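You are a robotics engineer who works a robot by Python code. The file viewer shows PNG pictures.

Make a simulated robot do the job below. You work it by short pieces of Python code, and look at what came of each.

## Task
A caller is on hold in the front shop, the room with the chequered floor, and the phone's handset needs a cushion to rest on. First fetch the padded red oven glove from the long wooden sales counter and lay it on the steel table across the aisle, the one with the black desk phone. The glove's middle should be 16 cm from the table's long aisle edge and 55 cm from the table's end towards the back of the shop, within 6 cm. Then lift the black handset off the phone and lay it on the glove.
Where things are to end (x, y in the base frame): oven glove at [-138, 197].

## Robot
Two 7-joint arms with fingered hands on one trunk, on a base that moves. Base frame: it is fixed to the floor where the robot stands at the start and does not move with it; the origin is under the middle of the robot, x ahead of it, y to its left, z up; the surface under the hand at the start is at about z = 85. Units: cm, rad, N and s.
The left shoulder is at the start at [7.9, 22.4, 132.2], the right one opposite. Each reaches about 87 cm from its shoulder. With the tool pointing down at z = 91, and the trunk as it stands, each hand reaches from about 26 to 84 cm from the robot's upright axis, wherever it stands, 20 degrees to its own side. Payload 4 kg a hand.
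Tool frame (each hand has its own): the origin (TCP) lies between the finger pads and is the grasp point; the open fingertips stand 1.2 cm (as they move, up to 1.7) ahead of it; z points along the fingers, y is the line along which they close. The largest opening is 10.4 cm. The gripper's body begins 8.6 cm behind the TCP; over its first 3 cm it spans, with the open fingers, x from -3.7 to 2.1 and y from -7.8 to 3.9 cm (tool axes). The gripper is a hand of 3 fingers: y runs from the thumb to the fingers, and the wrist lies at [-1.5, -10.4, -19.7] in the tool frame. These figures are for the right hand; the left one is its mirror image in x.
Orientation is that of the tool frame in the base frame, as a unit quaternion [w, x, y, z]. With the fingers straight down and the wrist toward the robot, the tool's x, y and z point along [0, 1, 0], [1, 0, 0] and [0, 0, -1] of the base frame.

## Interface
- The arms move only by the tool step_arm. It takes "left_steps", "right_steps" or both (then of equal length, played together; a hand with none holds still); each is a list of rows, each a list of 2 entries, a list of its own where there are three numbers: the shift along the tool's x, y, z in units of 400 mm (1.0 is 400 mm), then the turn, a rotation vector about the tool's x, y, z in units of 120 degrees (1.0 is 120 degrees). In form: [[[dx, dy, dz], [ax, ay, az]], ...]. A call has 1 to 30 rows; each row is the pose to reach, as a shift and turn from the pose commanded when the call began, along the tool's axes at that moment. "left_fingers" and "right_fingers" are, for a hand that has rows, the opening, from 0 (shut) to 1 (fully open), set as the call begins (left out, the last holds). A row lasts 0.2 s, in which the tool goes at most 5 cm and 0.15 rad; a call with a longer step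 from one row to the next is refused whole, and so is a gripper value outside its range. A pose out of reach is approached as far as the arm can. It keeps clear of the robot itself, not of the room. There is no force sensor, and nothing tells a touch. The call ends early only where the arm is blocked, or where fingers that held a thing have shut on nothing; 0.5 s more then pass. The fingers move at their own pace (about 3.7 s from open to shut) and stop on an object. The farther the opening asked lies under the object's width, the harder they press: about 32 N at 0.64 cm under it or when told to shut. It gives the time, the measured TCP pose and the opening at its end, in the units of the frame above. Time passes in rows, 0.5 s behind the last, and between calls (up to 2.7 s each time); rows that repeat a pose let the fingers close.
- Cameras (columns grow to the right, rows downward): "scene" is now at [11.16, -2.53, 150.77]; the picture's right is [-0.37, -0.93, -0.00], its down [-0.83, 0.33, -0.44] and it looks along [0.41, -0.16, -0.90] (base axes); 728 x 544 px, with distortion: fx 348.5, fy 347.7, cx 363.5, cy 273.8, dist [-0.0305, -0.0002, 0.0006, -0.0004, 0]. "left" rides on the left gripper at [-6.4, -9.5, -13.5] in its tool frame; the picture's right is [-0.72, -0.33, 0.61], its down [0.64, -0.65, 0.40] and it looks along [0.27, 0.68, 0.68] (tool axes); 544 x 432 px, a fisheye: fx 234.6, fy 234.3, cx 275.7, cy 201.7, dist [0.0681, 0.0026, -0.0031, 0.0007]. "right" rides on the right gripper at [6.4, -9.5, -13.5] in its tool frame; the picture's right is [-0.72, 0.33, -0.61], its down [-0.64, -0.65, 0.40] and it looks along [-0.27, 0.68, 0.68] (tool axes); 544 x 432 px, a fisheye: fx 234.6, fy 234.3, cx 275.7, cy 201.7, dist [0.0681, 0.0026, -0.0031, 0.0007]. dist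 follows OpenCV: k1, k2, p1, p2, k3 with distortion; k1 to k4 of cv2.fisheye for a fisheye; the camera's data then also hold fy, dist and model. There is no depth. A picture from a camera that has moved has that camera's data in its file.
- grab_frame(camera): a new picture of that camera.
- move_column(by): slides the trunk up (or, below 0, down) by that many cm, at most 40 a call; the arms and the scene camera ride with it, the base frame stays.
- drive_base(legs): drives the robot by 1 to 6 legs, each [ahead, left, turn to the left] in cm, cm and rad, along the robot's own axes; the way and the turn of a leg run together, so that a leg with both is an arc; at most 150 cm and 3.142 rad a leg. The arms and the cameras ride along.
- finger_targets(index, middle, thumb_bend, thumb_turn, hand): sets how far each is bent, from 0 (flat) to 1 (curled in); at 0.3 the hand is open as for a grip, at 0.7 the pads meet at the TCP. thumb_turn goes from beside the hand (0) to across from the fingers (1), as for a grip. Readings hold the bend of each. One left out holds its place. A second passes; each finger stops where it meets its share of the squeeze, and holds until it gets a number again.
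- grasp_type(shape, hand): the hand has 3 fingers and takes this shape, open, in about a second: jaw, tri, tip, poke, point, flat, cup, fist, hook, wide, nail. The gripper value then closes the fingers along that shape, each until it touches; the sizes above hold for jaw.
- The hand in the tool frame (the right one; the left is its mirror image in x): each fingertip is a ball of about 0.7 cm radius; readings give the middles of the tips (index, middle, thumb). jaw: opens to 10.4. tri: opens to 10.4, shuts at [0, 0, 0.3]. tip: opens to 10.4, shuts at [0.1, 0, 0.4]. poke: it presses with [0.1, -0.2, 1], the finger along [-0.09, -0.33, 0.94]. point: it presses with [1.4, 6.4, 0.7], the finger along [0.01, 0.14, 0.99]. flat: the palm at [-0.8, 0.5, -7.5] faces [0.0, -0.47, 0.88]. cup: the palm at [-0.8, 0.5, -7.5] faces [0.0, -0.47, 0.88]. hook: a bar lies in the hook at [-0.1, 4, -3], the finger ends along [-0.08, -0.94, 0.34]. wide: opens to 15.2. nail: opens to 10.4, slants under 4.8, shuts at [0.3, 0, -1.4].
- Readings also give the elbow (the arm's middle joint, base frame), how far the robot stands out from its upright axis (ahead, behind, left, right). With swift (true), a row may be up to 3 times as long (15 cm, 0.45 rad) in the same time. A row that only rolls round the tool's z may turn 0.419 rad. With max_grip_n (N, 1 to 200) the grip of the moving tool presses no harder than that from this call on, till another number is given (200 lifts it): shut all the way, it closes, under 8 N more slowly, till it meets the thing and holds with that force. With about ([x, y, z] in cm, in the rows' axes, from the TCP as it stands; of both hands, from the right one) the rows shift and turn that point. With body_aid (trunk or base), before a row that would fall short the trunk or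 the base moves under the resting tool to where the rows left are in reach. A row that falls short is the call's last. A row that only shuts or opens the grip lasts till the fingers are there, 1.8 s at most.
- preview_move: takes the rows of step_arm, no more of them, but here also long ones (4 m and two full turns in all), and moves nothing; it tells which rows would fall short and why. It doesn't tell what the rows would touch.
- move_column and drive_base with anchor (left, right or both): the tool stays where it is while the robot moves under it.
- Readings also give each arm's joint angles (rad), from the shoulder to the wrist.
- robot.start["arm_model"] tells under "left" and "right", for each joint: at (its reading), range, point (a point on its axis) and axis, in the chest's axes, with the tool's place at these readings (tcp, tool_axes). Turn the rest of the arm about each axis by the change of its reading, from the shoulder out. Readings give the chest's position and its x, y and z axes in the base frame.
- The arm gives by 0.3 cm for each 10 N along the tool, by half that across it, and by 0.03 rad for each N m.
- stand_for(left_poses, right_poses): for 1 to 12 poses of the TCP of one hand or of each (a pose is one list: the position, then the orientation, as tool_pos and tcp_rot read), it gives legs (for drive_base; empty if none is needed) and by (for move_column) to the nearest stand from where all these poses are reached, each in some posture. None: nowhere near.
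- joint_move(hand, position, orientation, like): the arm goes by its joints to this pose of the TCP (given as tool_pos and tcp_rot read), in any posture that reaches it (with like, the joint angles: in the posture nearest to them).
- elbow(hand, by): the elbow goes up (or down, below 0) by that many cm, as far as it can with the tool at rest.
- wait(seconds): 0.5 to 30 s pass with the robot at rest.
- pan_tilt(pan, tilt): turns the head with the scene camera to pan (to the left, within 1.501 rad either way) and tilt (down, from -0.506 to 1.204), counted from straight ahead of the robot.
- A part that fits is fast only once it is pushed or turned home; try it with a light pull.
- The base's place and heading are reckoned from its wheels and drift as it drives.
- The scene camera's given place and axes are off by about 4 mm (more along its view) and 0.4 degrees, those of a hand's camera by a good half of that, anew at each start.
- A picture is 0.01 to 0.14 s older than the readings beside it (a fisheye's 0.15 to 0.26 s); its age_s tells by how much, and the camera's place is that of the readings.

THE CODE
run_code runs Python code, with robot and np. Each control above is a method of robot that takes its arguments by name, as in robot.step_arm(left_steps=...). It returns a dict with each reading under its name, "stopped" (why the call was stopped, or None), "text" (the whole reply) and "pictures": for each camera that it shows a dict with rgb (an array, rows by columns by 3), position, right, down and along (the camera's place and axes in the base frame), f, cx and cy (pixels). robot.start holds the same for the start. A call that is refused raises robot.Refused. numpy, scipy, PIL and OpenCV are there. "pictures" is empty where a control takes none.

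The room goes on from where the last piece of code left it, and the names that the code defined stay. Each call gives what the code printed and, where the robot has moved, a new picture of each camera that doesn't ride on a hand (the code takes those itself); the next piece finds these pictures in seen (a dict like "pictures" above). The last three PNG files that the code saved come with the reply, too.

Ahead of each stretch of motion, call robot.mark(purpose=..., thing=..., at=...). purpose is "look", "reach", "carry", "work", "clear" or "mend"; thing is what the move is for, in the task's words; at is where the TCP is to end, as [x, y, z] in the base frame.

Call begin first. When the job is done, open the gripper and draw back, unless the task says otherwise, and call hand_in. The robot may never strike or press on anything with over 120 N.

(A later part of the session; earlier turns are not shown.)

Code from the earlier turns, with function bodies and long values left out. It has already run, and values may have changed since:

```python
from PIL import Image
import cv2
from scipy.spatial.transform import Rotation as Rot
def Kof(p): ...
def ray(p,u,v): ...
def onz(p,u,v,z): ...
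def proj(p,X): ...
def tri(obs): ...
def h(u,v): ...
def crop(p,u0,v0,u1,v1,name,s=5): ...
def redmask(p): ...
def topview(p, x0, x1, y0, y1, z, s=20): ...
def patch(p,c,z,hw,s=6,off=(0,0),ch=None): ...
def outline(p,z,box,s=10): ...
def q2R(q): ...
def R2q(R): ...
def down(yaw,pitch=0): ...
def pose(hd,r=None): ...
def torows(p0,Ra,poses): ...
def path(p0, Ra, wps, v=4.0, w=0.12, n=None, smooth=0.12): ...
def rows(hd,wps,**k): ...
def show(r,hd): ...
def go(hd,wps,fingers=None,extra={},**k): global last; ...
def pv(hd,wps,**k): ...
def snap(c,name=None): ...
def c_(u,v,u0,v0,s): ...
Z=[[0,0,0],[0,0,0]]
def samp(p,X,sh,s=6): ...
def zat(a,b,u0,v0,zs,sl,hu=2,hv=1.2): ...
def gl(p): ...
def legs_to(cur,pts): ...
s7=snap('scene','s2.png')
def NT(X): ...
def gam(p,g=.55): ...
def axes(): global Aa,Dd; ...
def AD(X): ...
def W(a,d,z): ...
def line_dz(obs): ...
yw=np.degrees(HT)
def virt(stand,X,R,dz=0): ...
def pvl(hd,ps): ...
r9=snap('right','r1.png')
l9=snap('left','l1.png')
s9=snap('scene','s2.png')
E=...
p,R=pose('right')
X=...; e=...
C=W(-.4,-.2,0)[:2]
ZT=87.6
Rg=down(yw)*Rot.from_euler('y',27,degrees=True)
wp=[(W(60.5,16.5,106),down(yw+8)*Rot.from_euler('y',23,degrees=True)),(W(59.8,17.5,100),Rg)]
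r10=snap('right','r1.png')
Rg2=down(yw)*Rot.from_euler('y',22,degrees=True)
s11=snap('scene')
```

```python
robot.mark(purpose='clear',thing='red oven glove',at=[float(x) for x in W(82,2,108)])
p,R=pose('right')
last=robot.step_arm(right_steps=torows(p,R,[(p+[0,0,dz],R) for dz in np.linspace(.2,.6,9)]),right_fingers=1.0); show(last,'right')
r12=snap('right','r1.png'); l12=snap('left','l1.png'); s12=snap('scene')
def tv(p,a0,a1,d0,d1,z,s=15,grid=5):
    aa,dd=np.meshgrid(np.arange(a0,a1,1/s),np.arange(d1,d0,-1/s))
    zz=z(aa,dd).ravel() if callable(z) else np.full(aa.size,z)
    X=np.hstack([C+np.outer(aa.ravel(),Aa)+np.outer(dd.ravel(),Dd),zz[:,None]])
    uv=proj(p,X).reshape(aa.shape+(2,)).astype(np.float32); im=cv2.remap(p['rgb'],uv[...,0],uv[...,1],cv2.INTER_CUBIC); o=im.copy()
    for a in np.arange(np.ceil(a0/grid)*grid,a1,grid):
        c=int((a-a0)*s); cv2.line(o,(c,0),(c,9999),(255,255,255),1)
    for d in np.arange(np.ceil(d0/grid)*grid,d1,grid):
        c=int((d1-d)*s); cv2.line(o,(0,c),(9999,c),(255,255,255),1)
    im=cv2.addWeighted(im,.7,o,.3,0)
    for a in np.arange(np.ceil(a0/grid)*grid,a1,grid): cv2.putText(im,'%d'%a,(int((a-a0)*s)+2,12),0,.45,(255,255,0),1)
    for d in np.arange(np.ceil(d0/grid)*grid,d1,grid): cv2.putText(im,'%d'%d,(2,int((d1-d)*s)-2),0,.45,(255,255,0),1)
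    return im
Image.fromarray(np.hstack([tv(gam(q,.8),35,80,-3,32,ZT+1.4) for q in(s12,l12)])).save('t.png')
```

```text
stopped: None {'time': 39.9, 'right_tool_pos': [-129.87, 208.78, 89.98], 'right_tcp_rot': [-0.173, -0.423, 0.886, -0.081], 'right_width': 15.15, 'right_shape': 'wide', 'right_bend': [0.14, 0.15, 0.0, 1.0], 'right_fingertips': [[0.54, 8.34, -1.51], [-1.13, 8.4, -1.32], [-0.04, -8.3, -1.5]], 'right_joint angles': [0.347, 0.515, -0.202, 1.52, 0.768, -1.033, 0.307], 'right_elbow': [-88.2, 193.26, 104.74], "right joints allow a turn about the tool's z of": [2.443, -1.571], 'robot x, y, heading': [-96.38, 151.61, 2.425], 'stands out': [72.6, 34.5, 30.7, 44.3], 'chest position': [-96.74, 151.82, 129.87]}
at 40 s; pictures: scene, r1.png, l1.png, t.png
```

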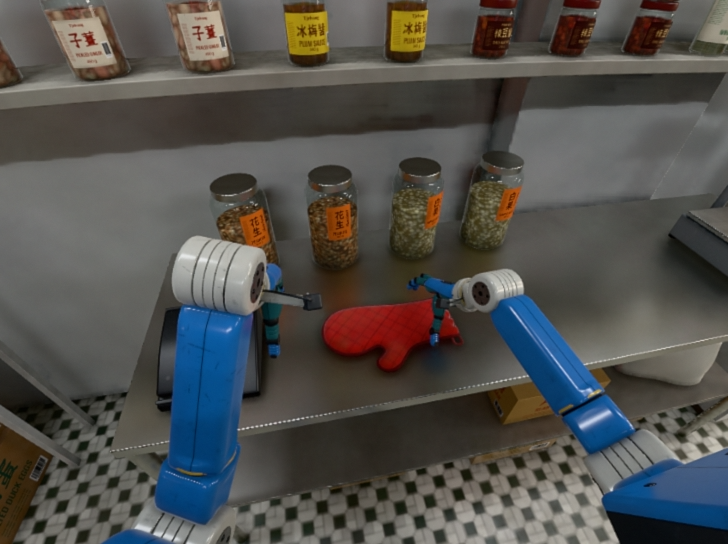

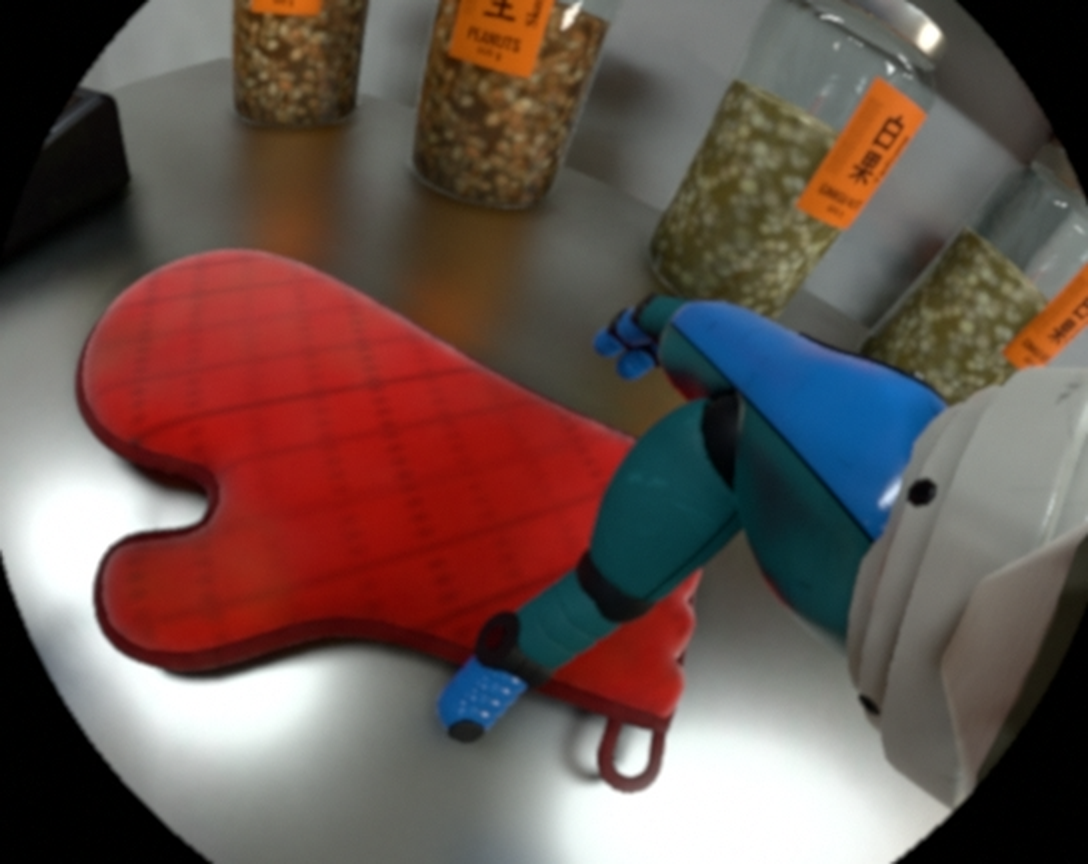

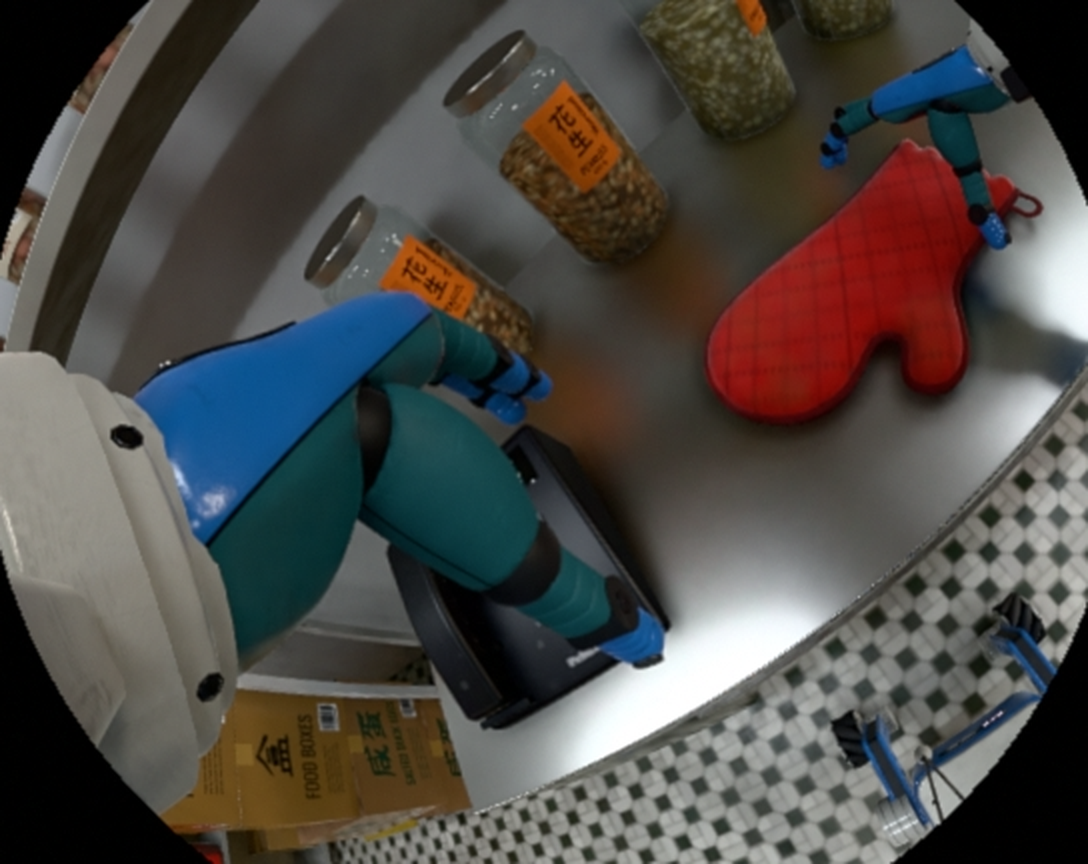

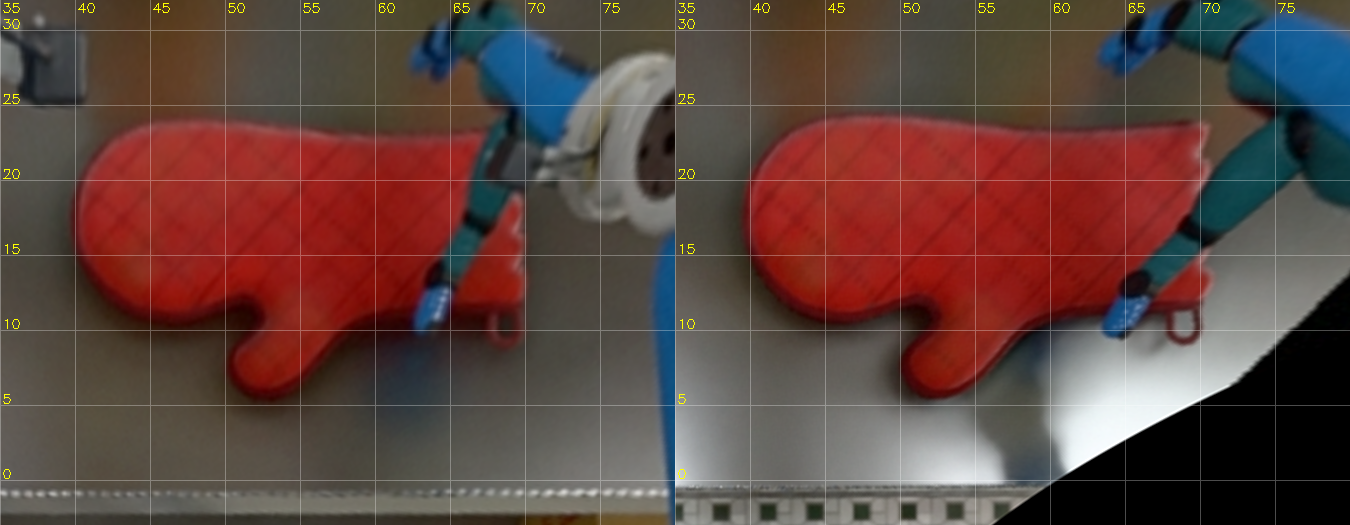

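```python
crop(gam(r9,.45),115,25,230,125,'c1.png',9); crop(gam(l12,.45),185,260,290,375,'c2.png',9); crop(gam(s12,.45),145,295,275,420,'c3.png',8)
print(AD(r9['position']),AD(l12['position']),AD(s12['position']))
```

```text
[ 64.59   1.5  125.48] [ 38.55  -3.01 121.98] [ 40.02 -30.64 151.47]
at 40 s; pictures: c1.png, c2.png, c3.png
```

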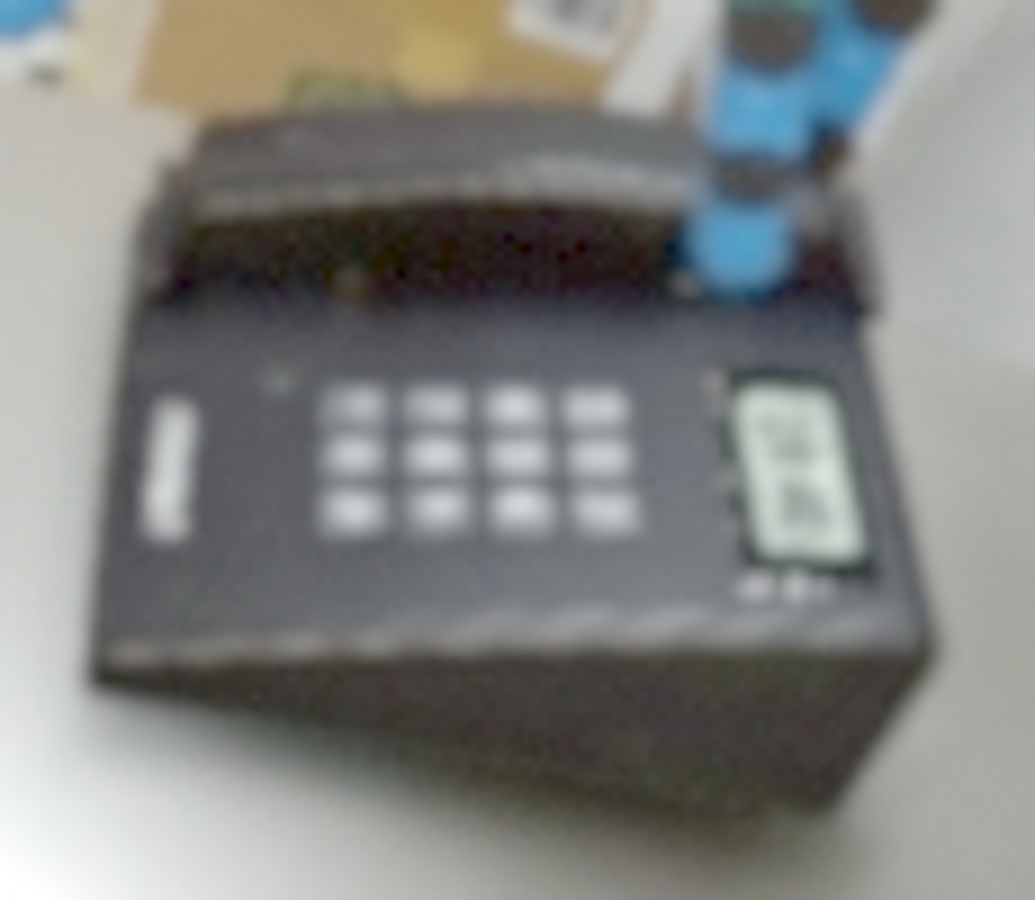

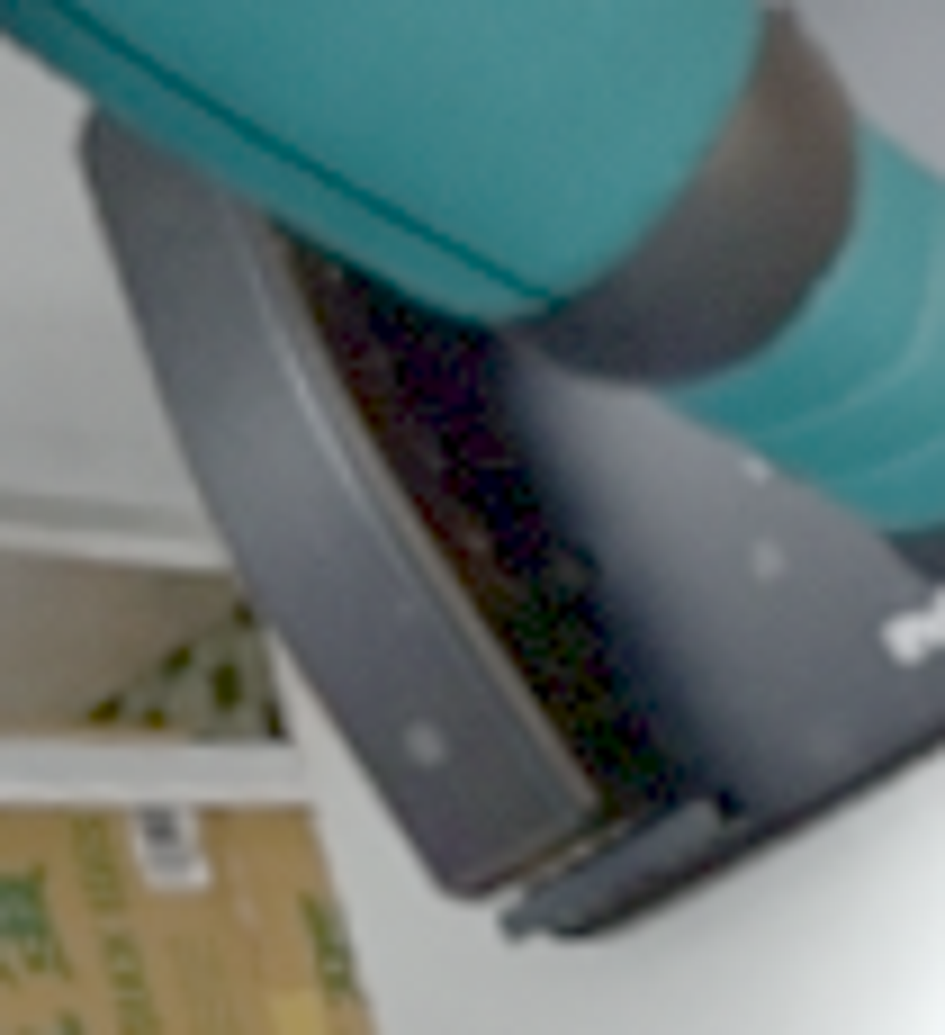

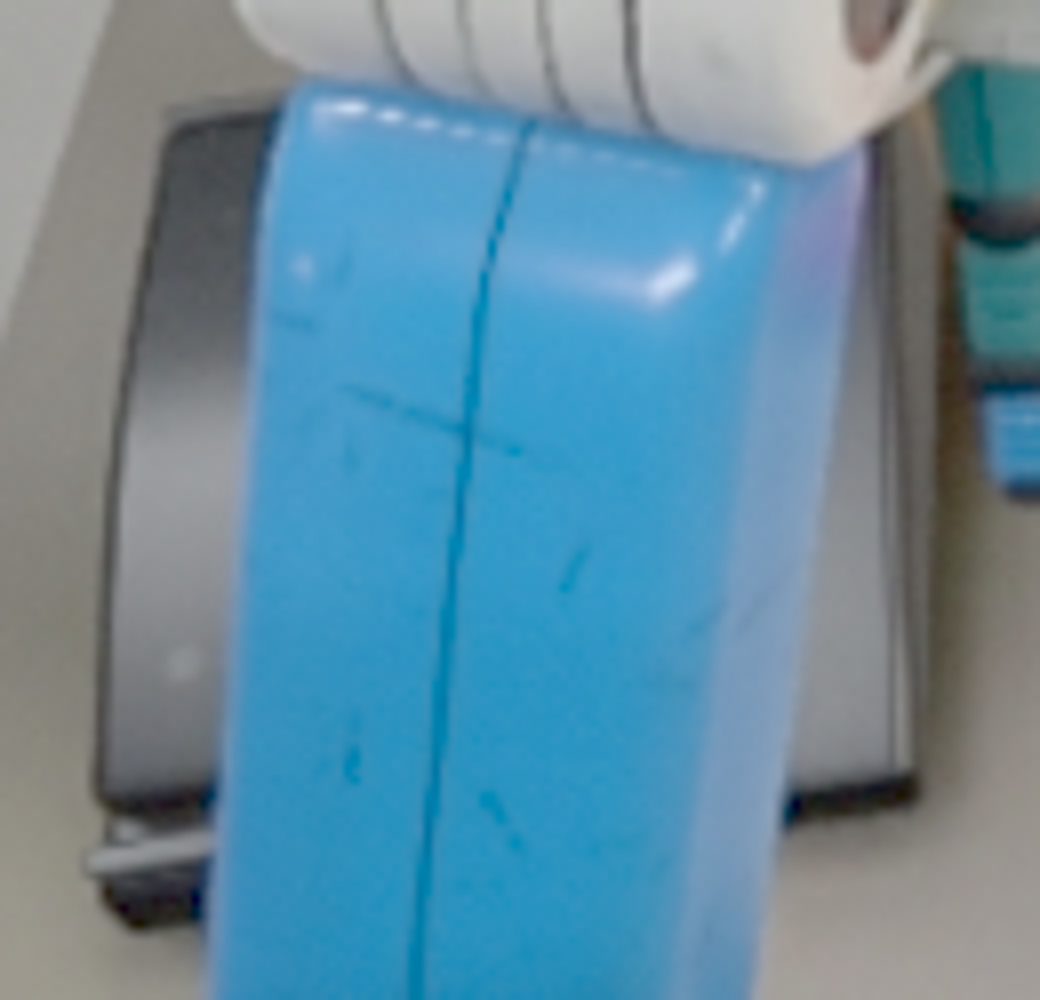

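```python
fr=lambda u,v:(r9,*c_(u,v,115,25,9)); fl=lambda u,v:(l12,*c_(u,v,185,260,9)); fs=lambda u,v:(s12,*c_(u,v,145,295,8)); f7=lambda u,v:(s7,*c_(u,v,170,135,8))
for n,o in [('hs front left top',[fr(208,127),fl(450,888),fs(100,790),f7(325,522)]),('hs front right top',[fr(192,205),fl(595,802),f7(442,515)]),('hs back left top',[fl(88,125),fs(170,130),f7(335,210)]),('spot',[fl(424,742),fs(183,662),f7(371,452)]),('body spot',[fr(277,381),fl(766,560),f7(566,498)]),('FR corner',[fr(100,660),fs(915,773),f7(828,556)]),('BR top',[fr(930,640),(r10,*h(168,260)),(l12,*h(527,425))]),('BR bottom',[fr(830,810),(r10,*h(189,322))]),('lip L',[fl(510,925),fs(88,862),fr(175,160)]),('lip R',[fl(718,805),fr(148,285)])]:
    X,e=tri(o); print(n,AD(X),e, AD(tri([x for x in o if x[0] is not s7])[0]) if len([x for x in o if x[0] is not s7])>1 else '')
def ona(q,u,v,a):
    o,d=ray(q,u,v); return AD(o+d*(a-AD(o)[0])/(d[:2]@Aa))
print('right top edge',[ona(*fl(u,v),13.3).round(1).tolist() for u,v in[(595,802),(500,665),(400,510),(330,380),(265,235)]])
print('right top edge r',[ona(*fr(u,v),13.3).round(1).tolist() for u,v in[(192,210),(350,200),(500,192),(680,198),(830,222)]])
print('left top edge',[ona(*fl(u,v),9.2).round(1).tolist() for u,v in[(450,888),(330,725),(240,580),(160,390),(85,150)]])
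```

```text
hs front left top [ 8.94  6.66 92.9 ] [0.31, 0.42, 0.01, 0.49] [ 8.8   6.7  92.99]
hs front right top [12.97  6.59 92.84] [0.3, 0.39, 0.63] [12.16  6.8  92.56]
hs back left top [ 8.92 22.73 97.46] [0.29, 0.04, 0.32] [ 9.21 22.33 98.02]
spot [10.91  8.58 94.41] [0.36, 0.11, 0.38] [11.24  8.31 95.14]
body spot [16.96  9.5  91.12] [0.22, 0.33, 0.4] [16.19  9.74 90.65]
FR corner [26.51  5.96 89.43] [0.41, 0.18, 0.29] [26.4   5.99 89.53]
BR top [25.7  25.24 94.43] [0.41, 0.35, 0.08] [25.7  25.24 94.43]
BR bottom [20.55 28.23 83.56] [0.14, 0.14] [20.55 28.23 83.56]
lip L [ 7.93  6.14 91.1 ] [0.25, 0.21, 0.35] [ 7.93  6.14 91.1 ]
lip R [13.14  6.23 90.56] [0.08, 0.08] [13.14  6.23 90.56]
right top edge [[13.3, 6.3, 93.8], [13.3, 8.9, 95.0], [13.3, 11.8, 96.3], [13.3, 14.4, 97.1], [13.3, 17.3, 97.8]]
right top edge r [[13.3, 6.8, 93.2], [13.3, 10.5, 94.6], [13.3, 13.9, 95.9], [13.3, 18.3, 97.3], [13.3, 22.3, 98.1]]
left top edge [[9.2, 6.3, 93.7], [9.2, 9.5, 95.4], [9.2, 12.4, 96.6], [9.2, 16.3, 97.5], [9.2, 21.7, 98.2]]
at 40 s; pictures: none, as the robot has not moved
```

```python
Rh=down(yw-90)*Rot.from_euler('y',15,degrees=True); nh=-Rh.apply([0,0,1])
GH=W(11.1,14.6,95.4)
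lw=[(GH+11*nh+np.append(2*Aa,0),down(yw-78)*Rot.from_euler('y',13,degrees=True)),(GH+6*nh,Rh)]
pr,Rr=pose('right')
rw=[(W(65,17,99),Rr),(W(84,6,107),down(yw+35))]
ls=rows('left',lw,n=15); rs=rows('right',rw,n=15,v=2.5)
print(robot.preview_move(left_steps=ls,right_steps=rs)['text'])
if 'short' not in robot.preview_move(left_steps=ls,right_steps=rs)['text']:
    robot.mark(purpose='reach',thing='black handset',at=[float(x) for x in GH])
    last=robot.step_arm(left_steps=ls,right_steps=rs,left_fingers=0.68); show(last,'left'); show(last,'right')
    r13=snap('right','r1.png'); l13=snap('left'); s13=snap('scene')
    Image.fromarray(gam(l13,.55)['rgb']).resize((1088,864),Image.LANCZOS).save('l1.png'); crop(gam(s13,.5),100,260,290,430,'c3.png',6)
```

```text
every row is in reach
left fingertips at the last pose, as now bent (base frame): [[-154.1, 170.4, 100.8], [-155.3, 171.5, 101.2], [-161.9, 161.6, 101.0]]
right fingertips at the last pose, as now bent (base frame): [[-115.4, 218.8, 108.5], [-115.4, 220.5, 108.3], [-98.8, 218.3, 108.5]]
stopped: None {'time': 44.0, 'left_tool_pos': [-158.05, 166.35, 101.21], 'left_tcp_rot': [-0.124, 0.329, 0.935, 0.043], 'left_width': 6.97, 'left_shape': 'jaw', 'left_bend': [0.43, 0.43, 0.44, 0.99], 'left_fingertips': [[-0.6, 4.28, 0.39], [1.06, 4.17, 0.39], [0.04, -4.25, 0.28]], 'left_joint angles': [0.401, 0.613, 0.112, 1.639, 1.236, -1.702, -1.347], 'left_elbow': [-139.93, 136.1, 107.47], "left joints allow a turn about the tool's z of": [2.269, -2.269], 'robot x, y, heading': [-96.38, 151.61, 2.425], 'stands out': [61.1, 34.5, 46.9, 58.6], 'chest position': [-96.76, 151.78, 129.87]}
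stopped: None {'time': 44.0, 'right_tool_pos': [-107.04, 218.94, 107.24], 'right_tcp_rot': [0.001, -0.685, 0.729, -0.001], 'right_width': 15.15, 'right_shape': 'wide', 'right_bend': [0.14, 0.15, 0.0, 1.0], 'right_fingertips': [[0.54, 8.34, -1.51], [-1.13, 8.4, -1.32], [-0.04, -8.3, -1.5]], 'right_joint angles': [0.192, 1.058, 0.197, 1.679, 1.419, -1.433, -0.55], 'right_elbow': [-74.43, 199.1, 115.71], "right joints allow a turn about the tool's z of": [3.316, -2.443], 'robot x, y, heading': [-96.38, 151.61, 2.425], 'stands out': [61.1, 34.5, 46.9, 58.6], 'chest position': [-96.76, 151.78, 129.87]}
at 44 s; pictures: scene, r1.png, l1.png, c3.png
```

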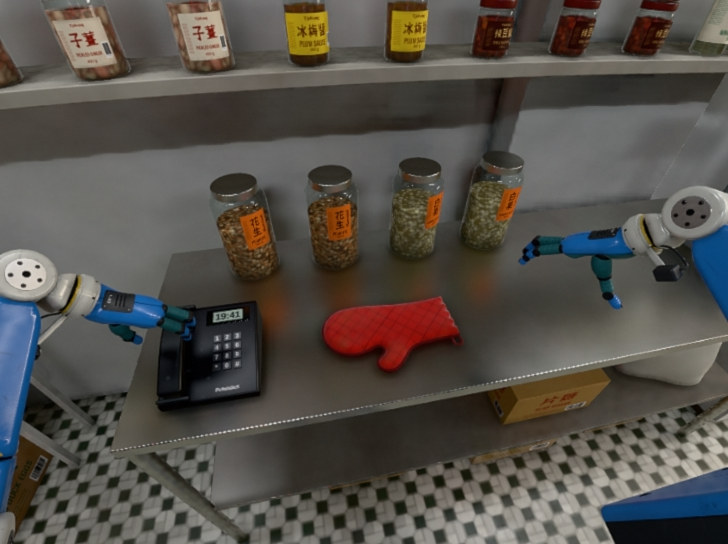

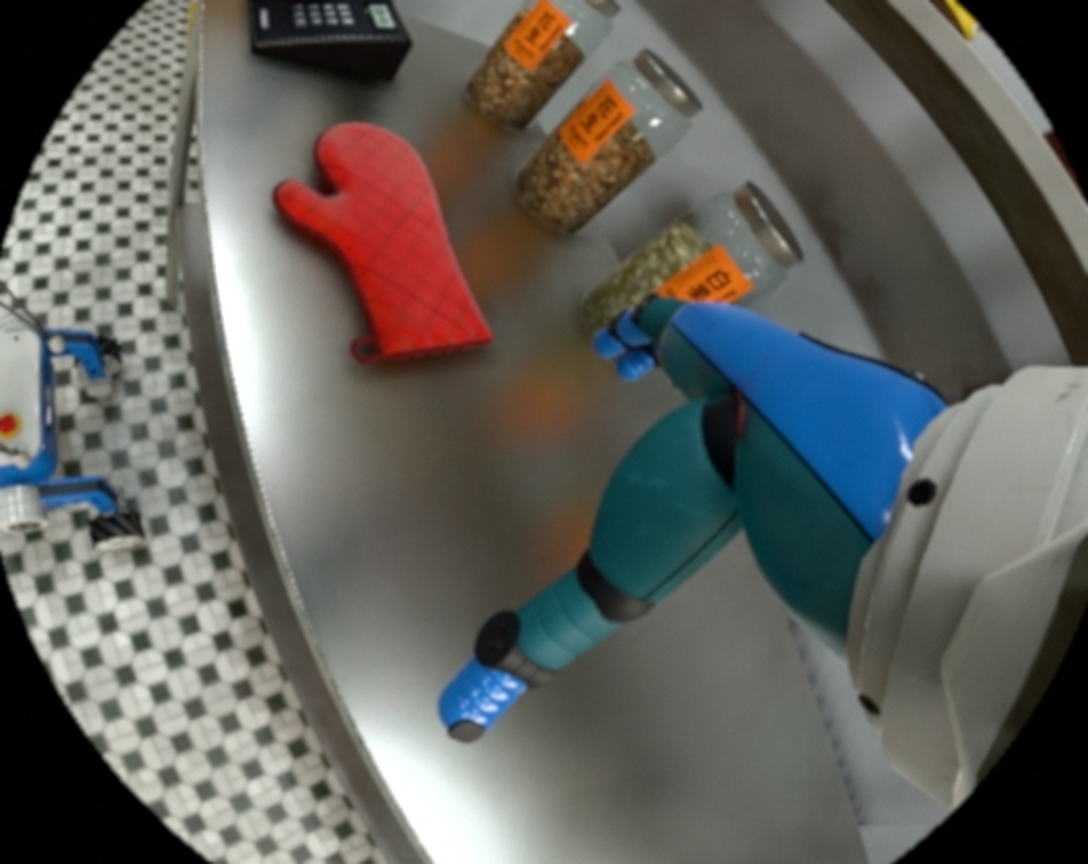

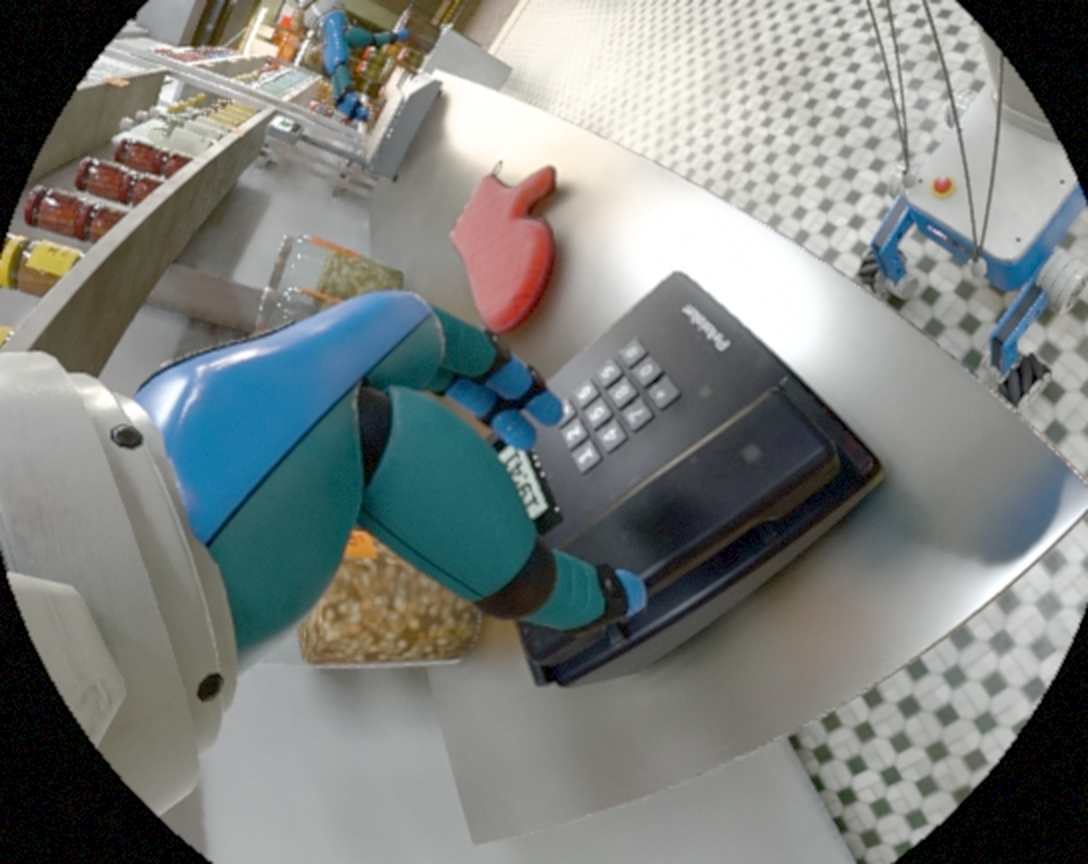

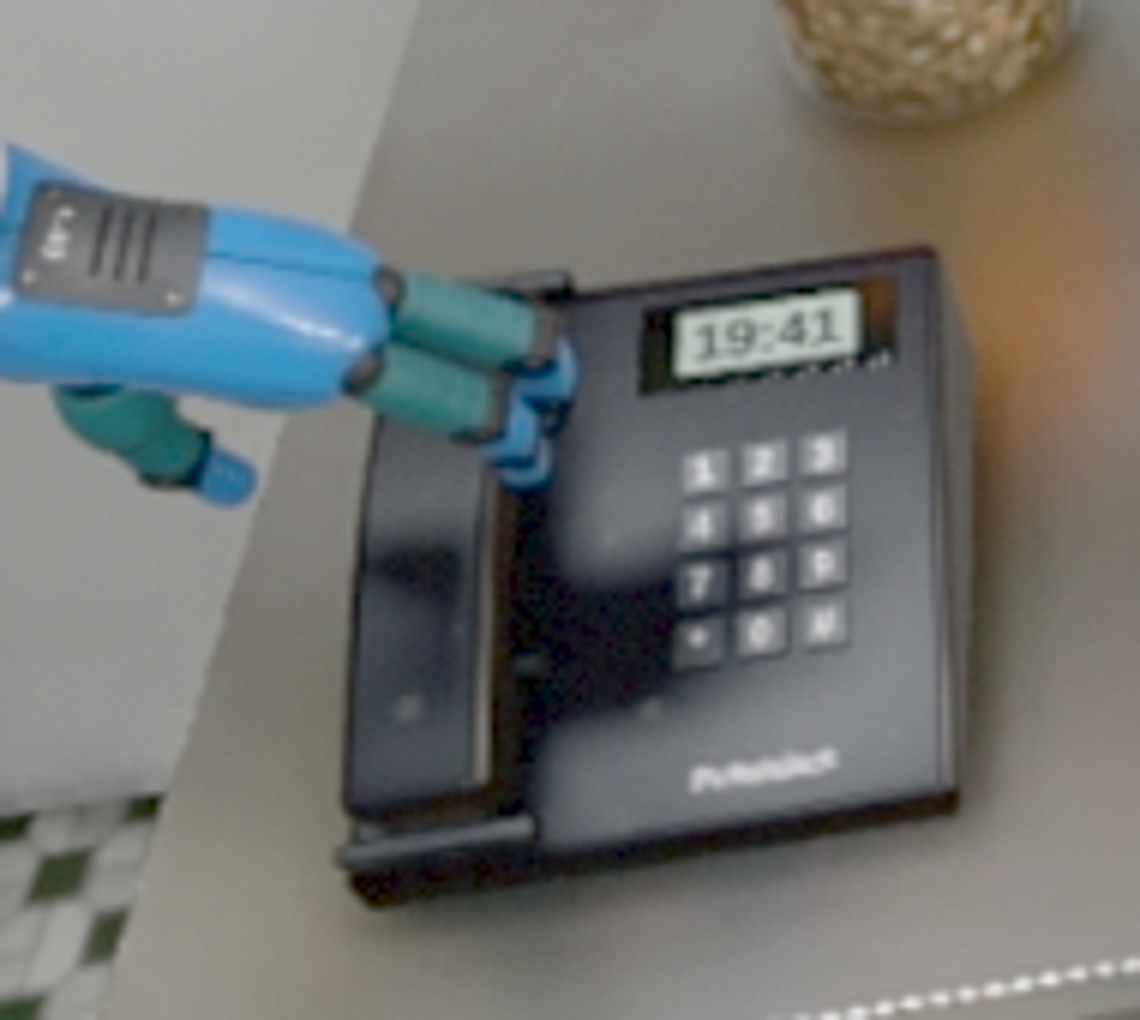

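```python
def avg(c,n=6):
    qs=[snap(c) for _ in range(n)]; q=dict(qs[-1]); q['rgb']=np.mean([x['rgb'] for x in qs],0); return q
def gam2(p,g=.5,top=110):
    q=dict(p); q['rgb']=(255*np.clip(p['rgb']/top,0,1)**g).astype(np.uint8); return q
l13=avg('left'); crop(gam2(l13,.6,70),245,170,455,355,'c1.png',6)
f3=lambda u,v:(l13,*h(u,v)); g3=lambda u,v:(s13,*c_(u,v,100,260,6))
for n,o in [('spot',[fl(424,742),f3(751,453),g3(407,707)]),('body spot',[fl(766,560),f3(706,389),g3(650,707)]),('front right top',[fl(595,802),f3(775,388),g3(487,782)]),('front left top',[fl(450,888),f3(832,450),g3(345,803)]),('key1',[f3(585,457),g3(704,470),fr(597,406)]),('key#',[f3(633,353),g3(826,622),fr(353,512)])]:
    X,e=tri(o); print(n,AD(X),e,AD(tri(o[:2])[0]))
```

```text
spot [10.62  8.69 94.36] [0.19, 0.11, 0.24] [10.47  8.65 94.46]
body spot [16.88  9.35 91.26] [0.17, 0.13, 0.22] [16.74  9.3  91.32]
front right top [12.83  6.44 92.95] [0.24, 0.3, 0.31] [12.63  6.37 93.03]
front left top [ 8.73  6.42 93.  ] [0.17, 0.29, 0.3] [ 8.56  6.34 93.04]
key1 [18.47 17.09 93.63] [0.07, 0.23, 0.21] [18.57 17.18 93.38]
key# [22.54 11.29 91.91] [0.1, 0.16, 0.22] [22.63 11.28 91.73]
at 44 s; pictures: c1.png
```

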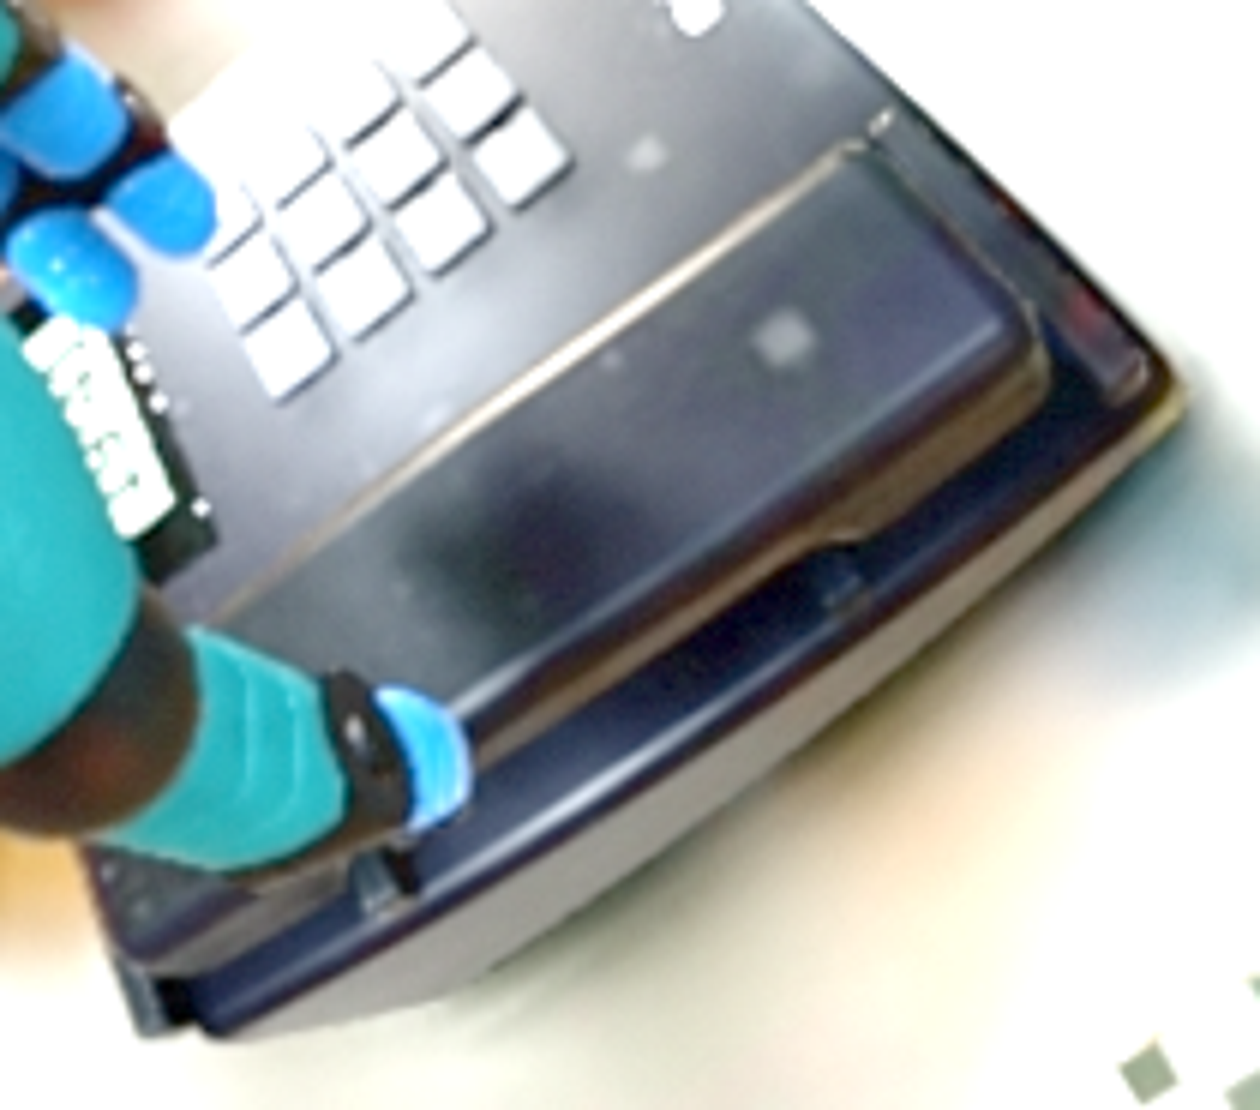

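```python
f4=lambda u,v:(l13,*c_(u,v,245,170,6))
for a in (8.5,8.8,9.1):
    print(a,'left top',[ona(*f4(u,v),a)[1:].round(1).tolist() for u,v in[(1015,335),(800,490),(620,620),(470,730),(140,950)]])
    print('   from l12',[ona(*fl(u,v),a)[1:].round(1).tolist() for u,v in[(450,888),(330,725),(240,580),(160,390),(85,150)]])
for a in (12.4,12.7,13):
    print(a,'right top',[ona(*f4(u,v),a)[1:].round(1).tolist() for u,v in[(845,145),(620,305),(420,445),(215,610)]])
    print('   from l12',[ona(*fl(u,v),a)[1:].round(1).tolist() for u,v in[(595,802),(500,665),(400,510),(330,380),(265,235)]])
print('left bottom',[ona(*f4(u,v),8.6)[1:].round(1).tolist() for u,v in[(1048,390),(870,540),(820,548),(620,675),(470,775),(350,885),(180,978)]])
print('phone edge',[ona(*f4(u,v),8.0)[1:].round(1).tolist() for u,v in[(1170,385),(900,605),(600,800),(230,1030)]])
def side(p,a,d0,d1,z0,z1,s=50):
    dd,zz=np.meshgrid(np.arange(d0,d1,1/s),np.arange(z1,z0,-1/s))
    X=np.hstack([C+a*Aa+np.outer(dd.ravel(),Dd),zz.ravel()[:,None]])
    uv=proj(p,X).reshape(dd.shape+(2,)).astype(np.float32); im=cv2.remap(p['rgb'],uv[...,0],uv[...,1],cv2.INTER_CUBIC);o=im.copy()
    for d in range(d0,d1): cv2.line(o,(int((d-d0)*s),0),(int((d-d0)*s),9999),(0,255,0),1); cv2.putText(o,str(d),(int((d-d0)*s)+2,12),0,.45,(255,0,0),2)
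    for z in range(z0,z1): cv2.line(o,(0,int((z1-z)*s)),(9999,int((z1-z)*s)),(0,255,0),1); cv2.putText(o,str(z),(2,int((z1-z)*s)-2),0,.45,(255,0,0),2)
    return cv2.addWeighted(im,.6,o,.4,0)
Image.fromarray(side(gam2(l13,.6,70),8.6,4,26,88,100)).save('t.png')
```

```text
8.5 left top [[6.3, 93.4], [9.6, 94.8], [12.6, 95.7], [15.4, 96.2], [22.6, 97.6]]
   from l12 [[6.5, 93.0], [9.8, 94.8], [12.8, 96.0], [16.8, 96.9], [22.3, 97.7]]
8.8 left top [[6.4, 92.5], [9.9, 94.0], [13.0, 95.0], [15.9, 95.5], [23.5, 96.9]]
   from l12 [[6.4, 93.3], [9.7, 95.0], [12.6, 96.3], [16.6, 97.2], [22.1, 97.9]]
9.1 left top [[6.5, 91.7], [10.2, 93.3], [13.4, 94.2], [16.4, 94.8], [24.3, 96.3]]
   from l12 [[6.3, 93.6], [9.6, 95.3], [12.4, 96.6], [16.4, 97.4], [21.8, 98.2]]
12.4 right top [[6.2, 93.6], [10.0, 95.3], [13.5, 96.7], [17.9, 97.6]]
   from l12 [[6.7, 92.8], [9.3, 94.0], [12.4, 95.3], [15.0, 96.2], [18.0, 96.9]]
12.7 right top [[6.3, 93.1], [10.2, 94.8], [13.8, 96.2], [18.3, 97.2]]
   from l12 [[6.5, 93.1], [9.2, 94.3], [12.2, 95.6], [14.8, 96.5], [17.8, 97.2]]
13 right top [[6.4, 92.5], [10.4, 94.3], [14.0, 95.8], [18.7, 96.8]]
   from l12 [[6.4, 93.5], [9.1, 94.7], [12.0, 95.9], [14.6, 96.8], [17.6, 97.5]]
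left bottom [[6.9, 90.2], [10.6, 90.8], [10.9, 92.1], [14.1, 93.7], [17.0, 94.6], [21.0, 93.9], [24.7, 95.3]]
phone edge [[5.7, 87.4], [11.5, 88.7], [17.3, 91.0], [26.8, 92.7]]
at 44 s; pictures: t.png
```

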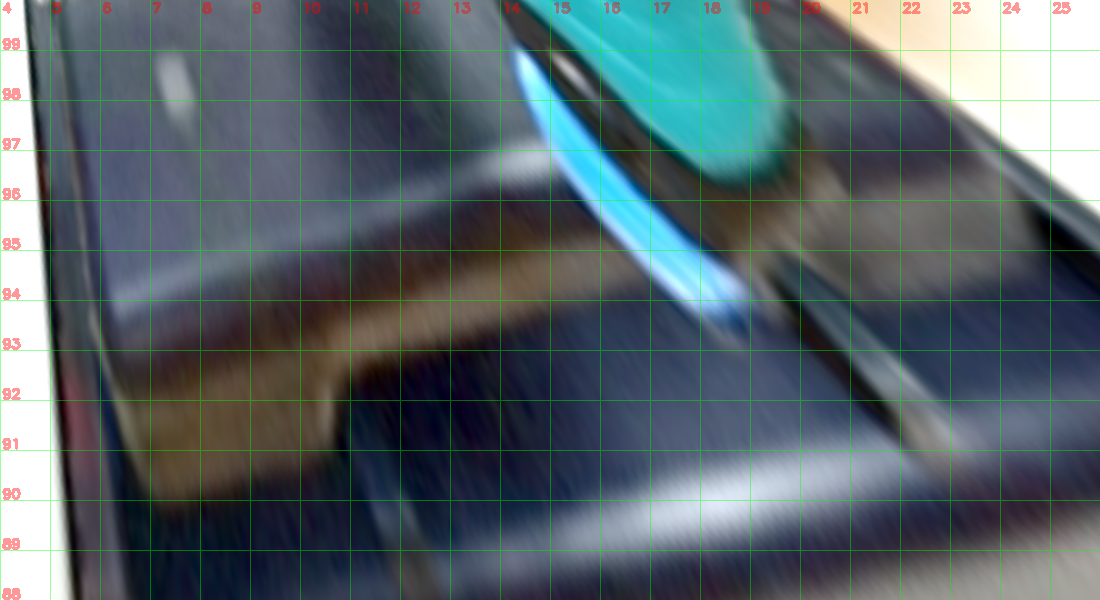

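```python
GH=W(10.6,14.4,95.55); Rh=down(yw-90)*Rot.from_euler('y',15.5,degrees=True); nh=-Rh.apply([0,0,1])
robot.mark(purpose='reach',thing='black handset',at=[float(x) for x in GH])
go('left',[(GH+3*nh,Rh),(GH,Rh)],v=2)
l14=snap('left')
last=robot.step_arm(left_steps=[Z],left_fingers=0.25,max_grip_n=28); show(last,'left')
l15=snap('left'); s15=snap('scene')
crop(gam(l14,.5),150,100,480,400,'c1.png',3); crop(gam(l15,.5),150,100,480,400,'c2.png',3); crop(gam(s15,.5),100,260,290,430,'c3.png',5)
```

```text
stopped: None {'time': 45.2, 'left_tool_pos': [-159.54, 166.8, 95.55], 'left_tcp_rot': [-0.127, 0.33, 0.934, 0.046], 'left_width': 6.97, 'left_shape': 'jaw', 'left_bend': [0.43, 0.43, 0.44, 0.99], 'left_fingertips': [[-0.6, 4.28, 0.39], [1.06, 4.17, 0.39], [0.04, -4.25, 0.28]], 'left_joint angles': [0.382, 0.581, 0.072, 1.501, 1.197, -1.599, -1.487], 'left_elbow': [-138.98, 136.35, 106.7], "left joints allow a turn about the tool's z of": [2.094, -1.92], 'robot x, y, heading': [-96.37, 151.61, 2.425], 'stands out': [61.1, 34.5, 46.6, 58.6], 'chest position': [-96.77, 151.79, 129.87]}
stopped: None {'time': 46.8, 'left_tool_pos': [-159.54, 166.78, 95.54], 'left_tcp_rot': [-0.127, 0.33, 0.935, 0.044], 'left_width': 3.13, 'left_shape': 'jaw', 'left_bend': [0.58, 0.57, 0.56, 1.0], 'left_fingertips': [[-0.7, 2.17, 0.4], [1.05, 2.35, 0.42], [-0.12, -2.56, 0.37]], 'left_joint angles': [0.382, 0.581, 0.072, 1.503, 1.196, -1.599, -1.485], 'left_elbow': [-138.84, 136.15, 106.98], "left joints allow a turn about the tool's z of": [2.094, -1.92], 'robot x, y, heading': [-96.38, 151.61, 2.425], 'stands out': [61.1, 34.5, 46.6, 58.6], 'chest position': [-96.77, 151.78, 129.87]}
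at 47 s; pictures: scene, c1.png, c2.png, c3.png
```

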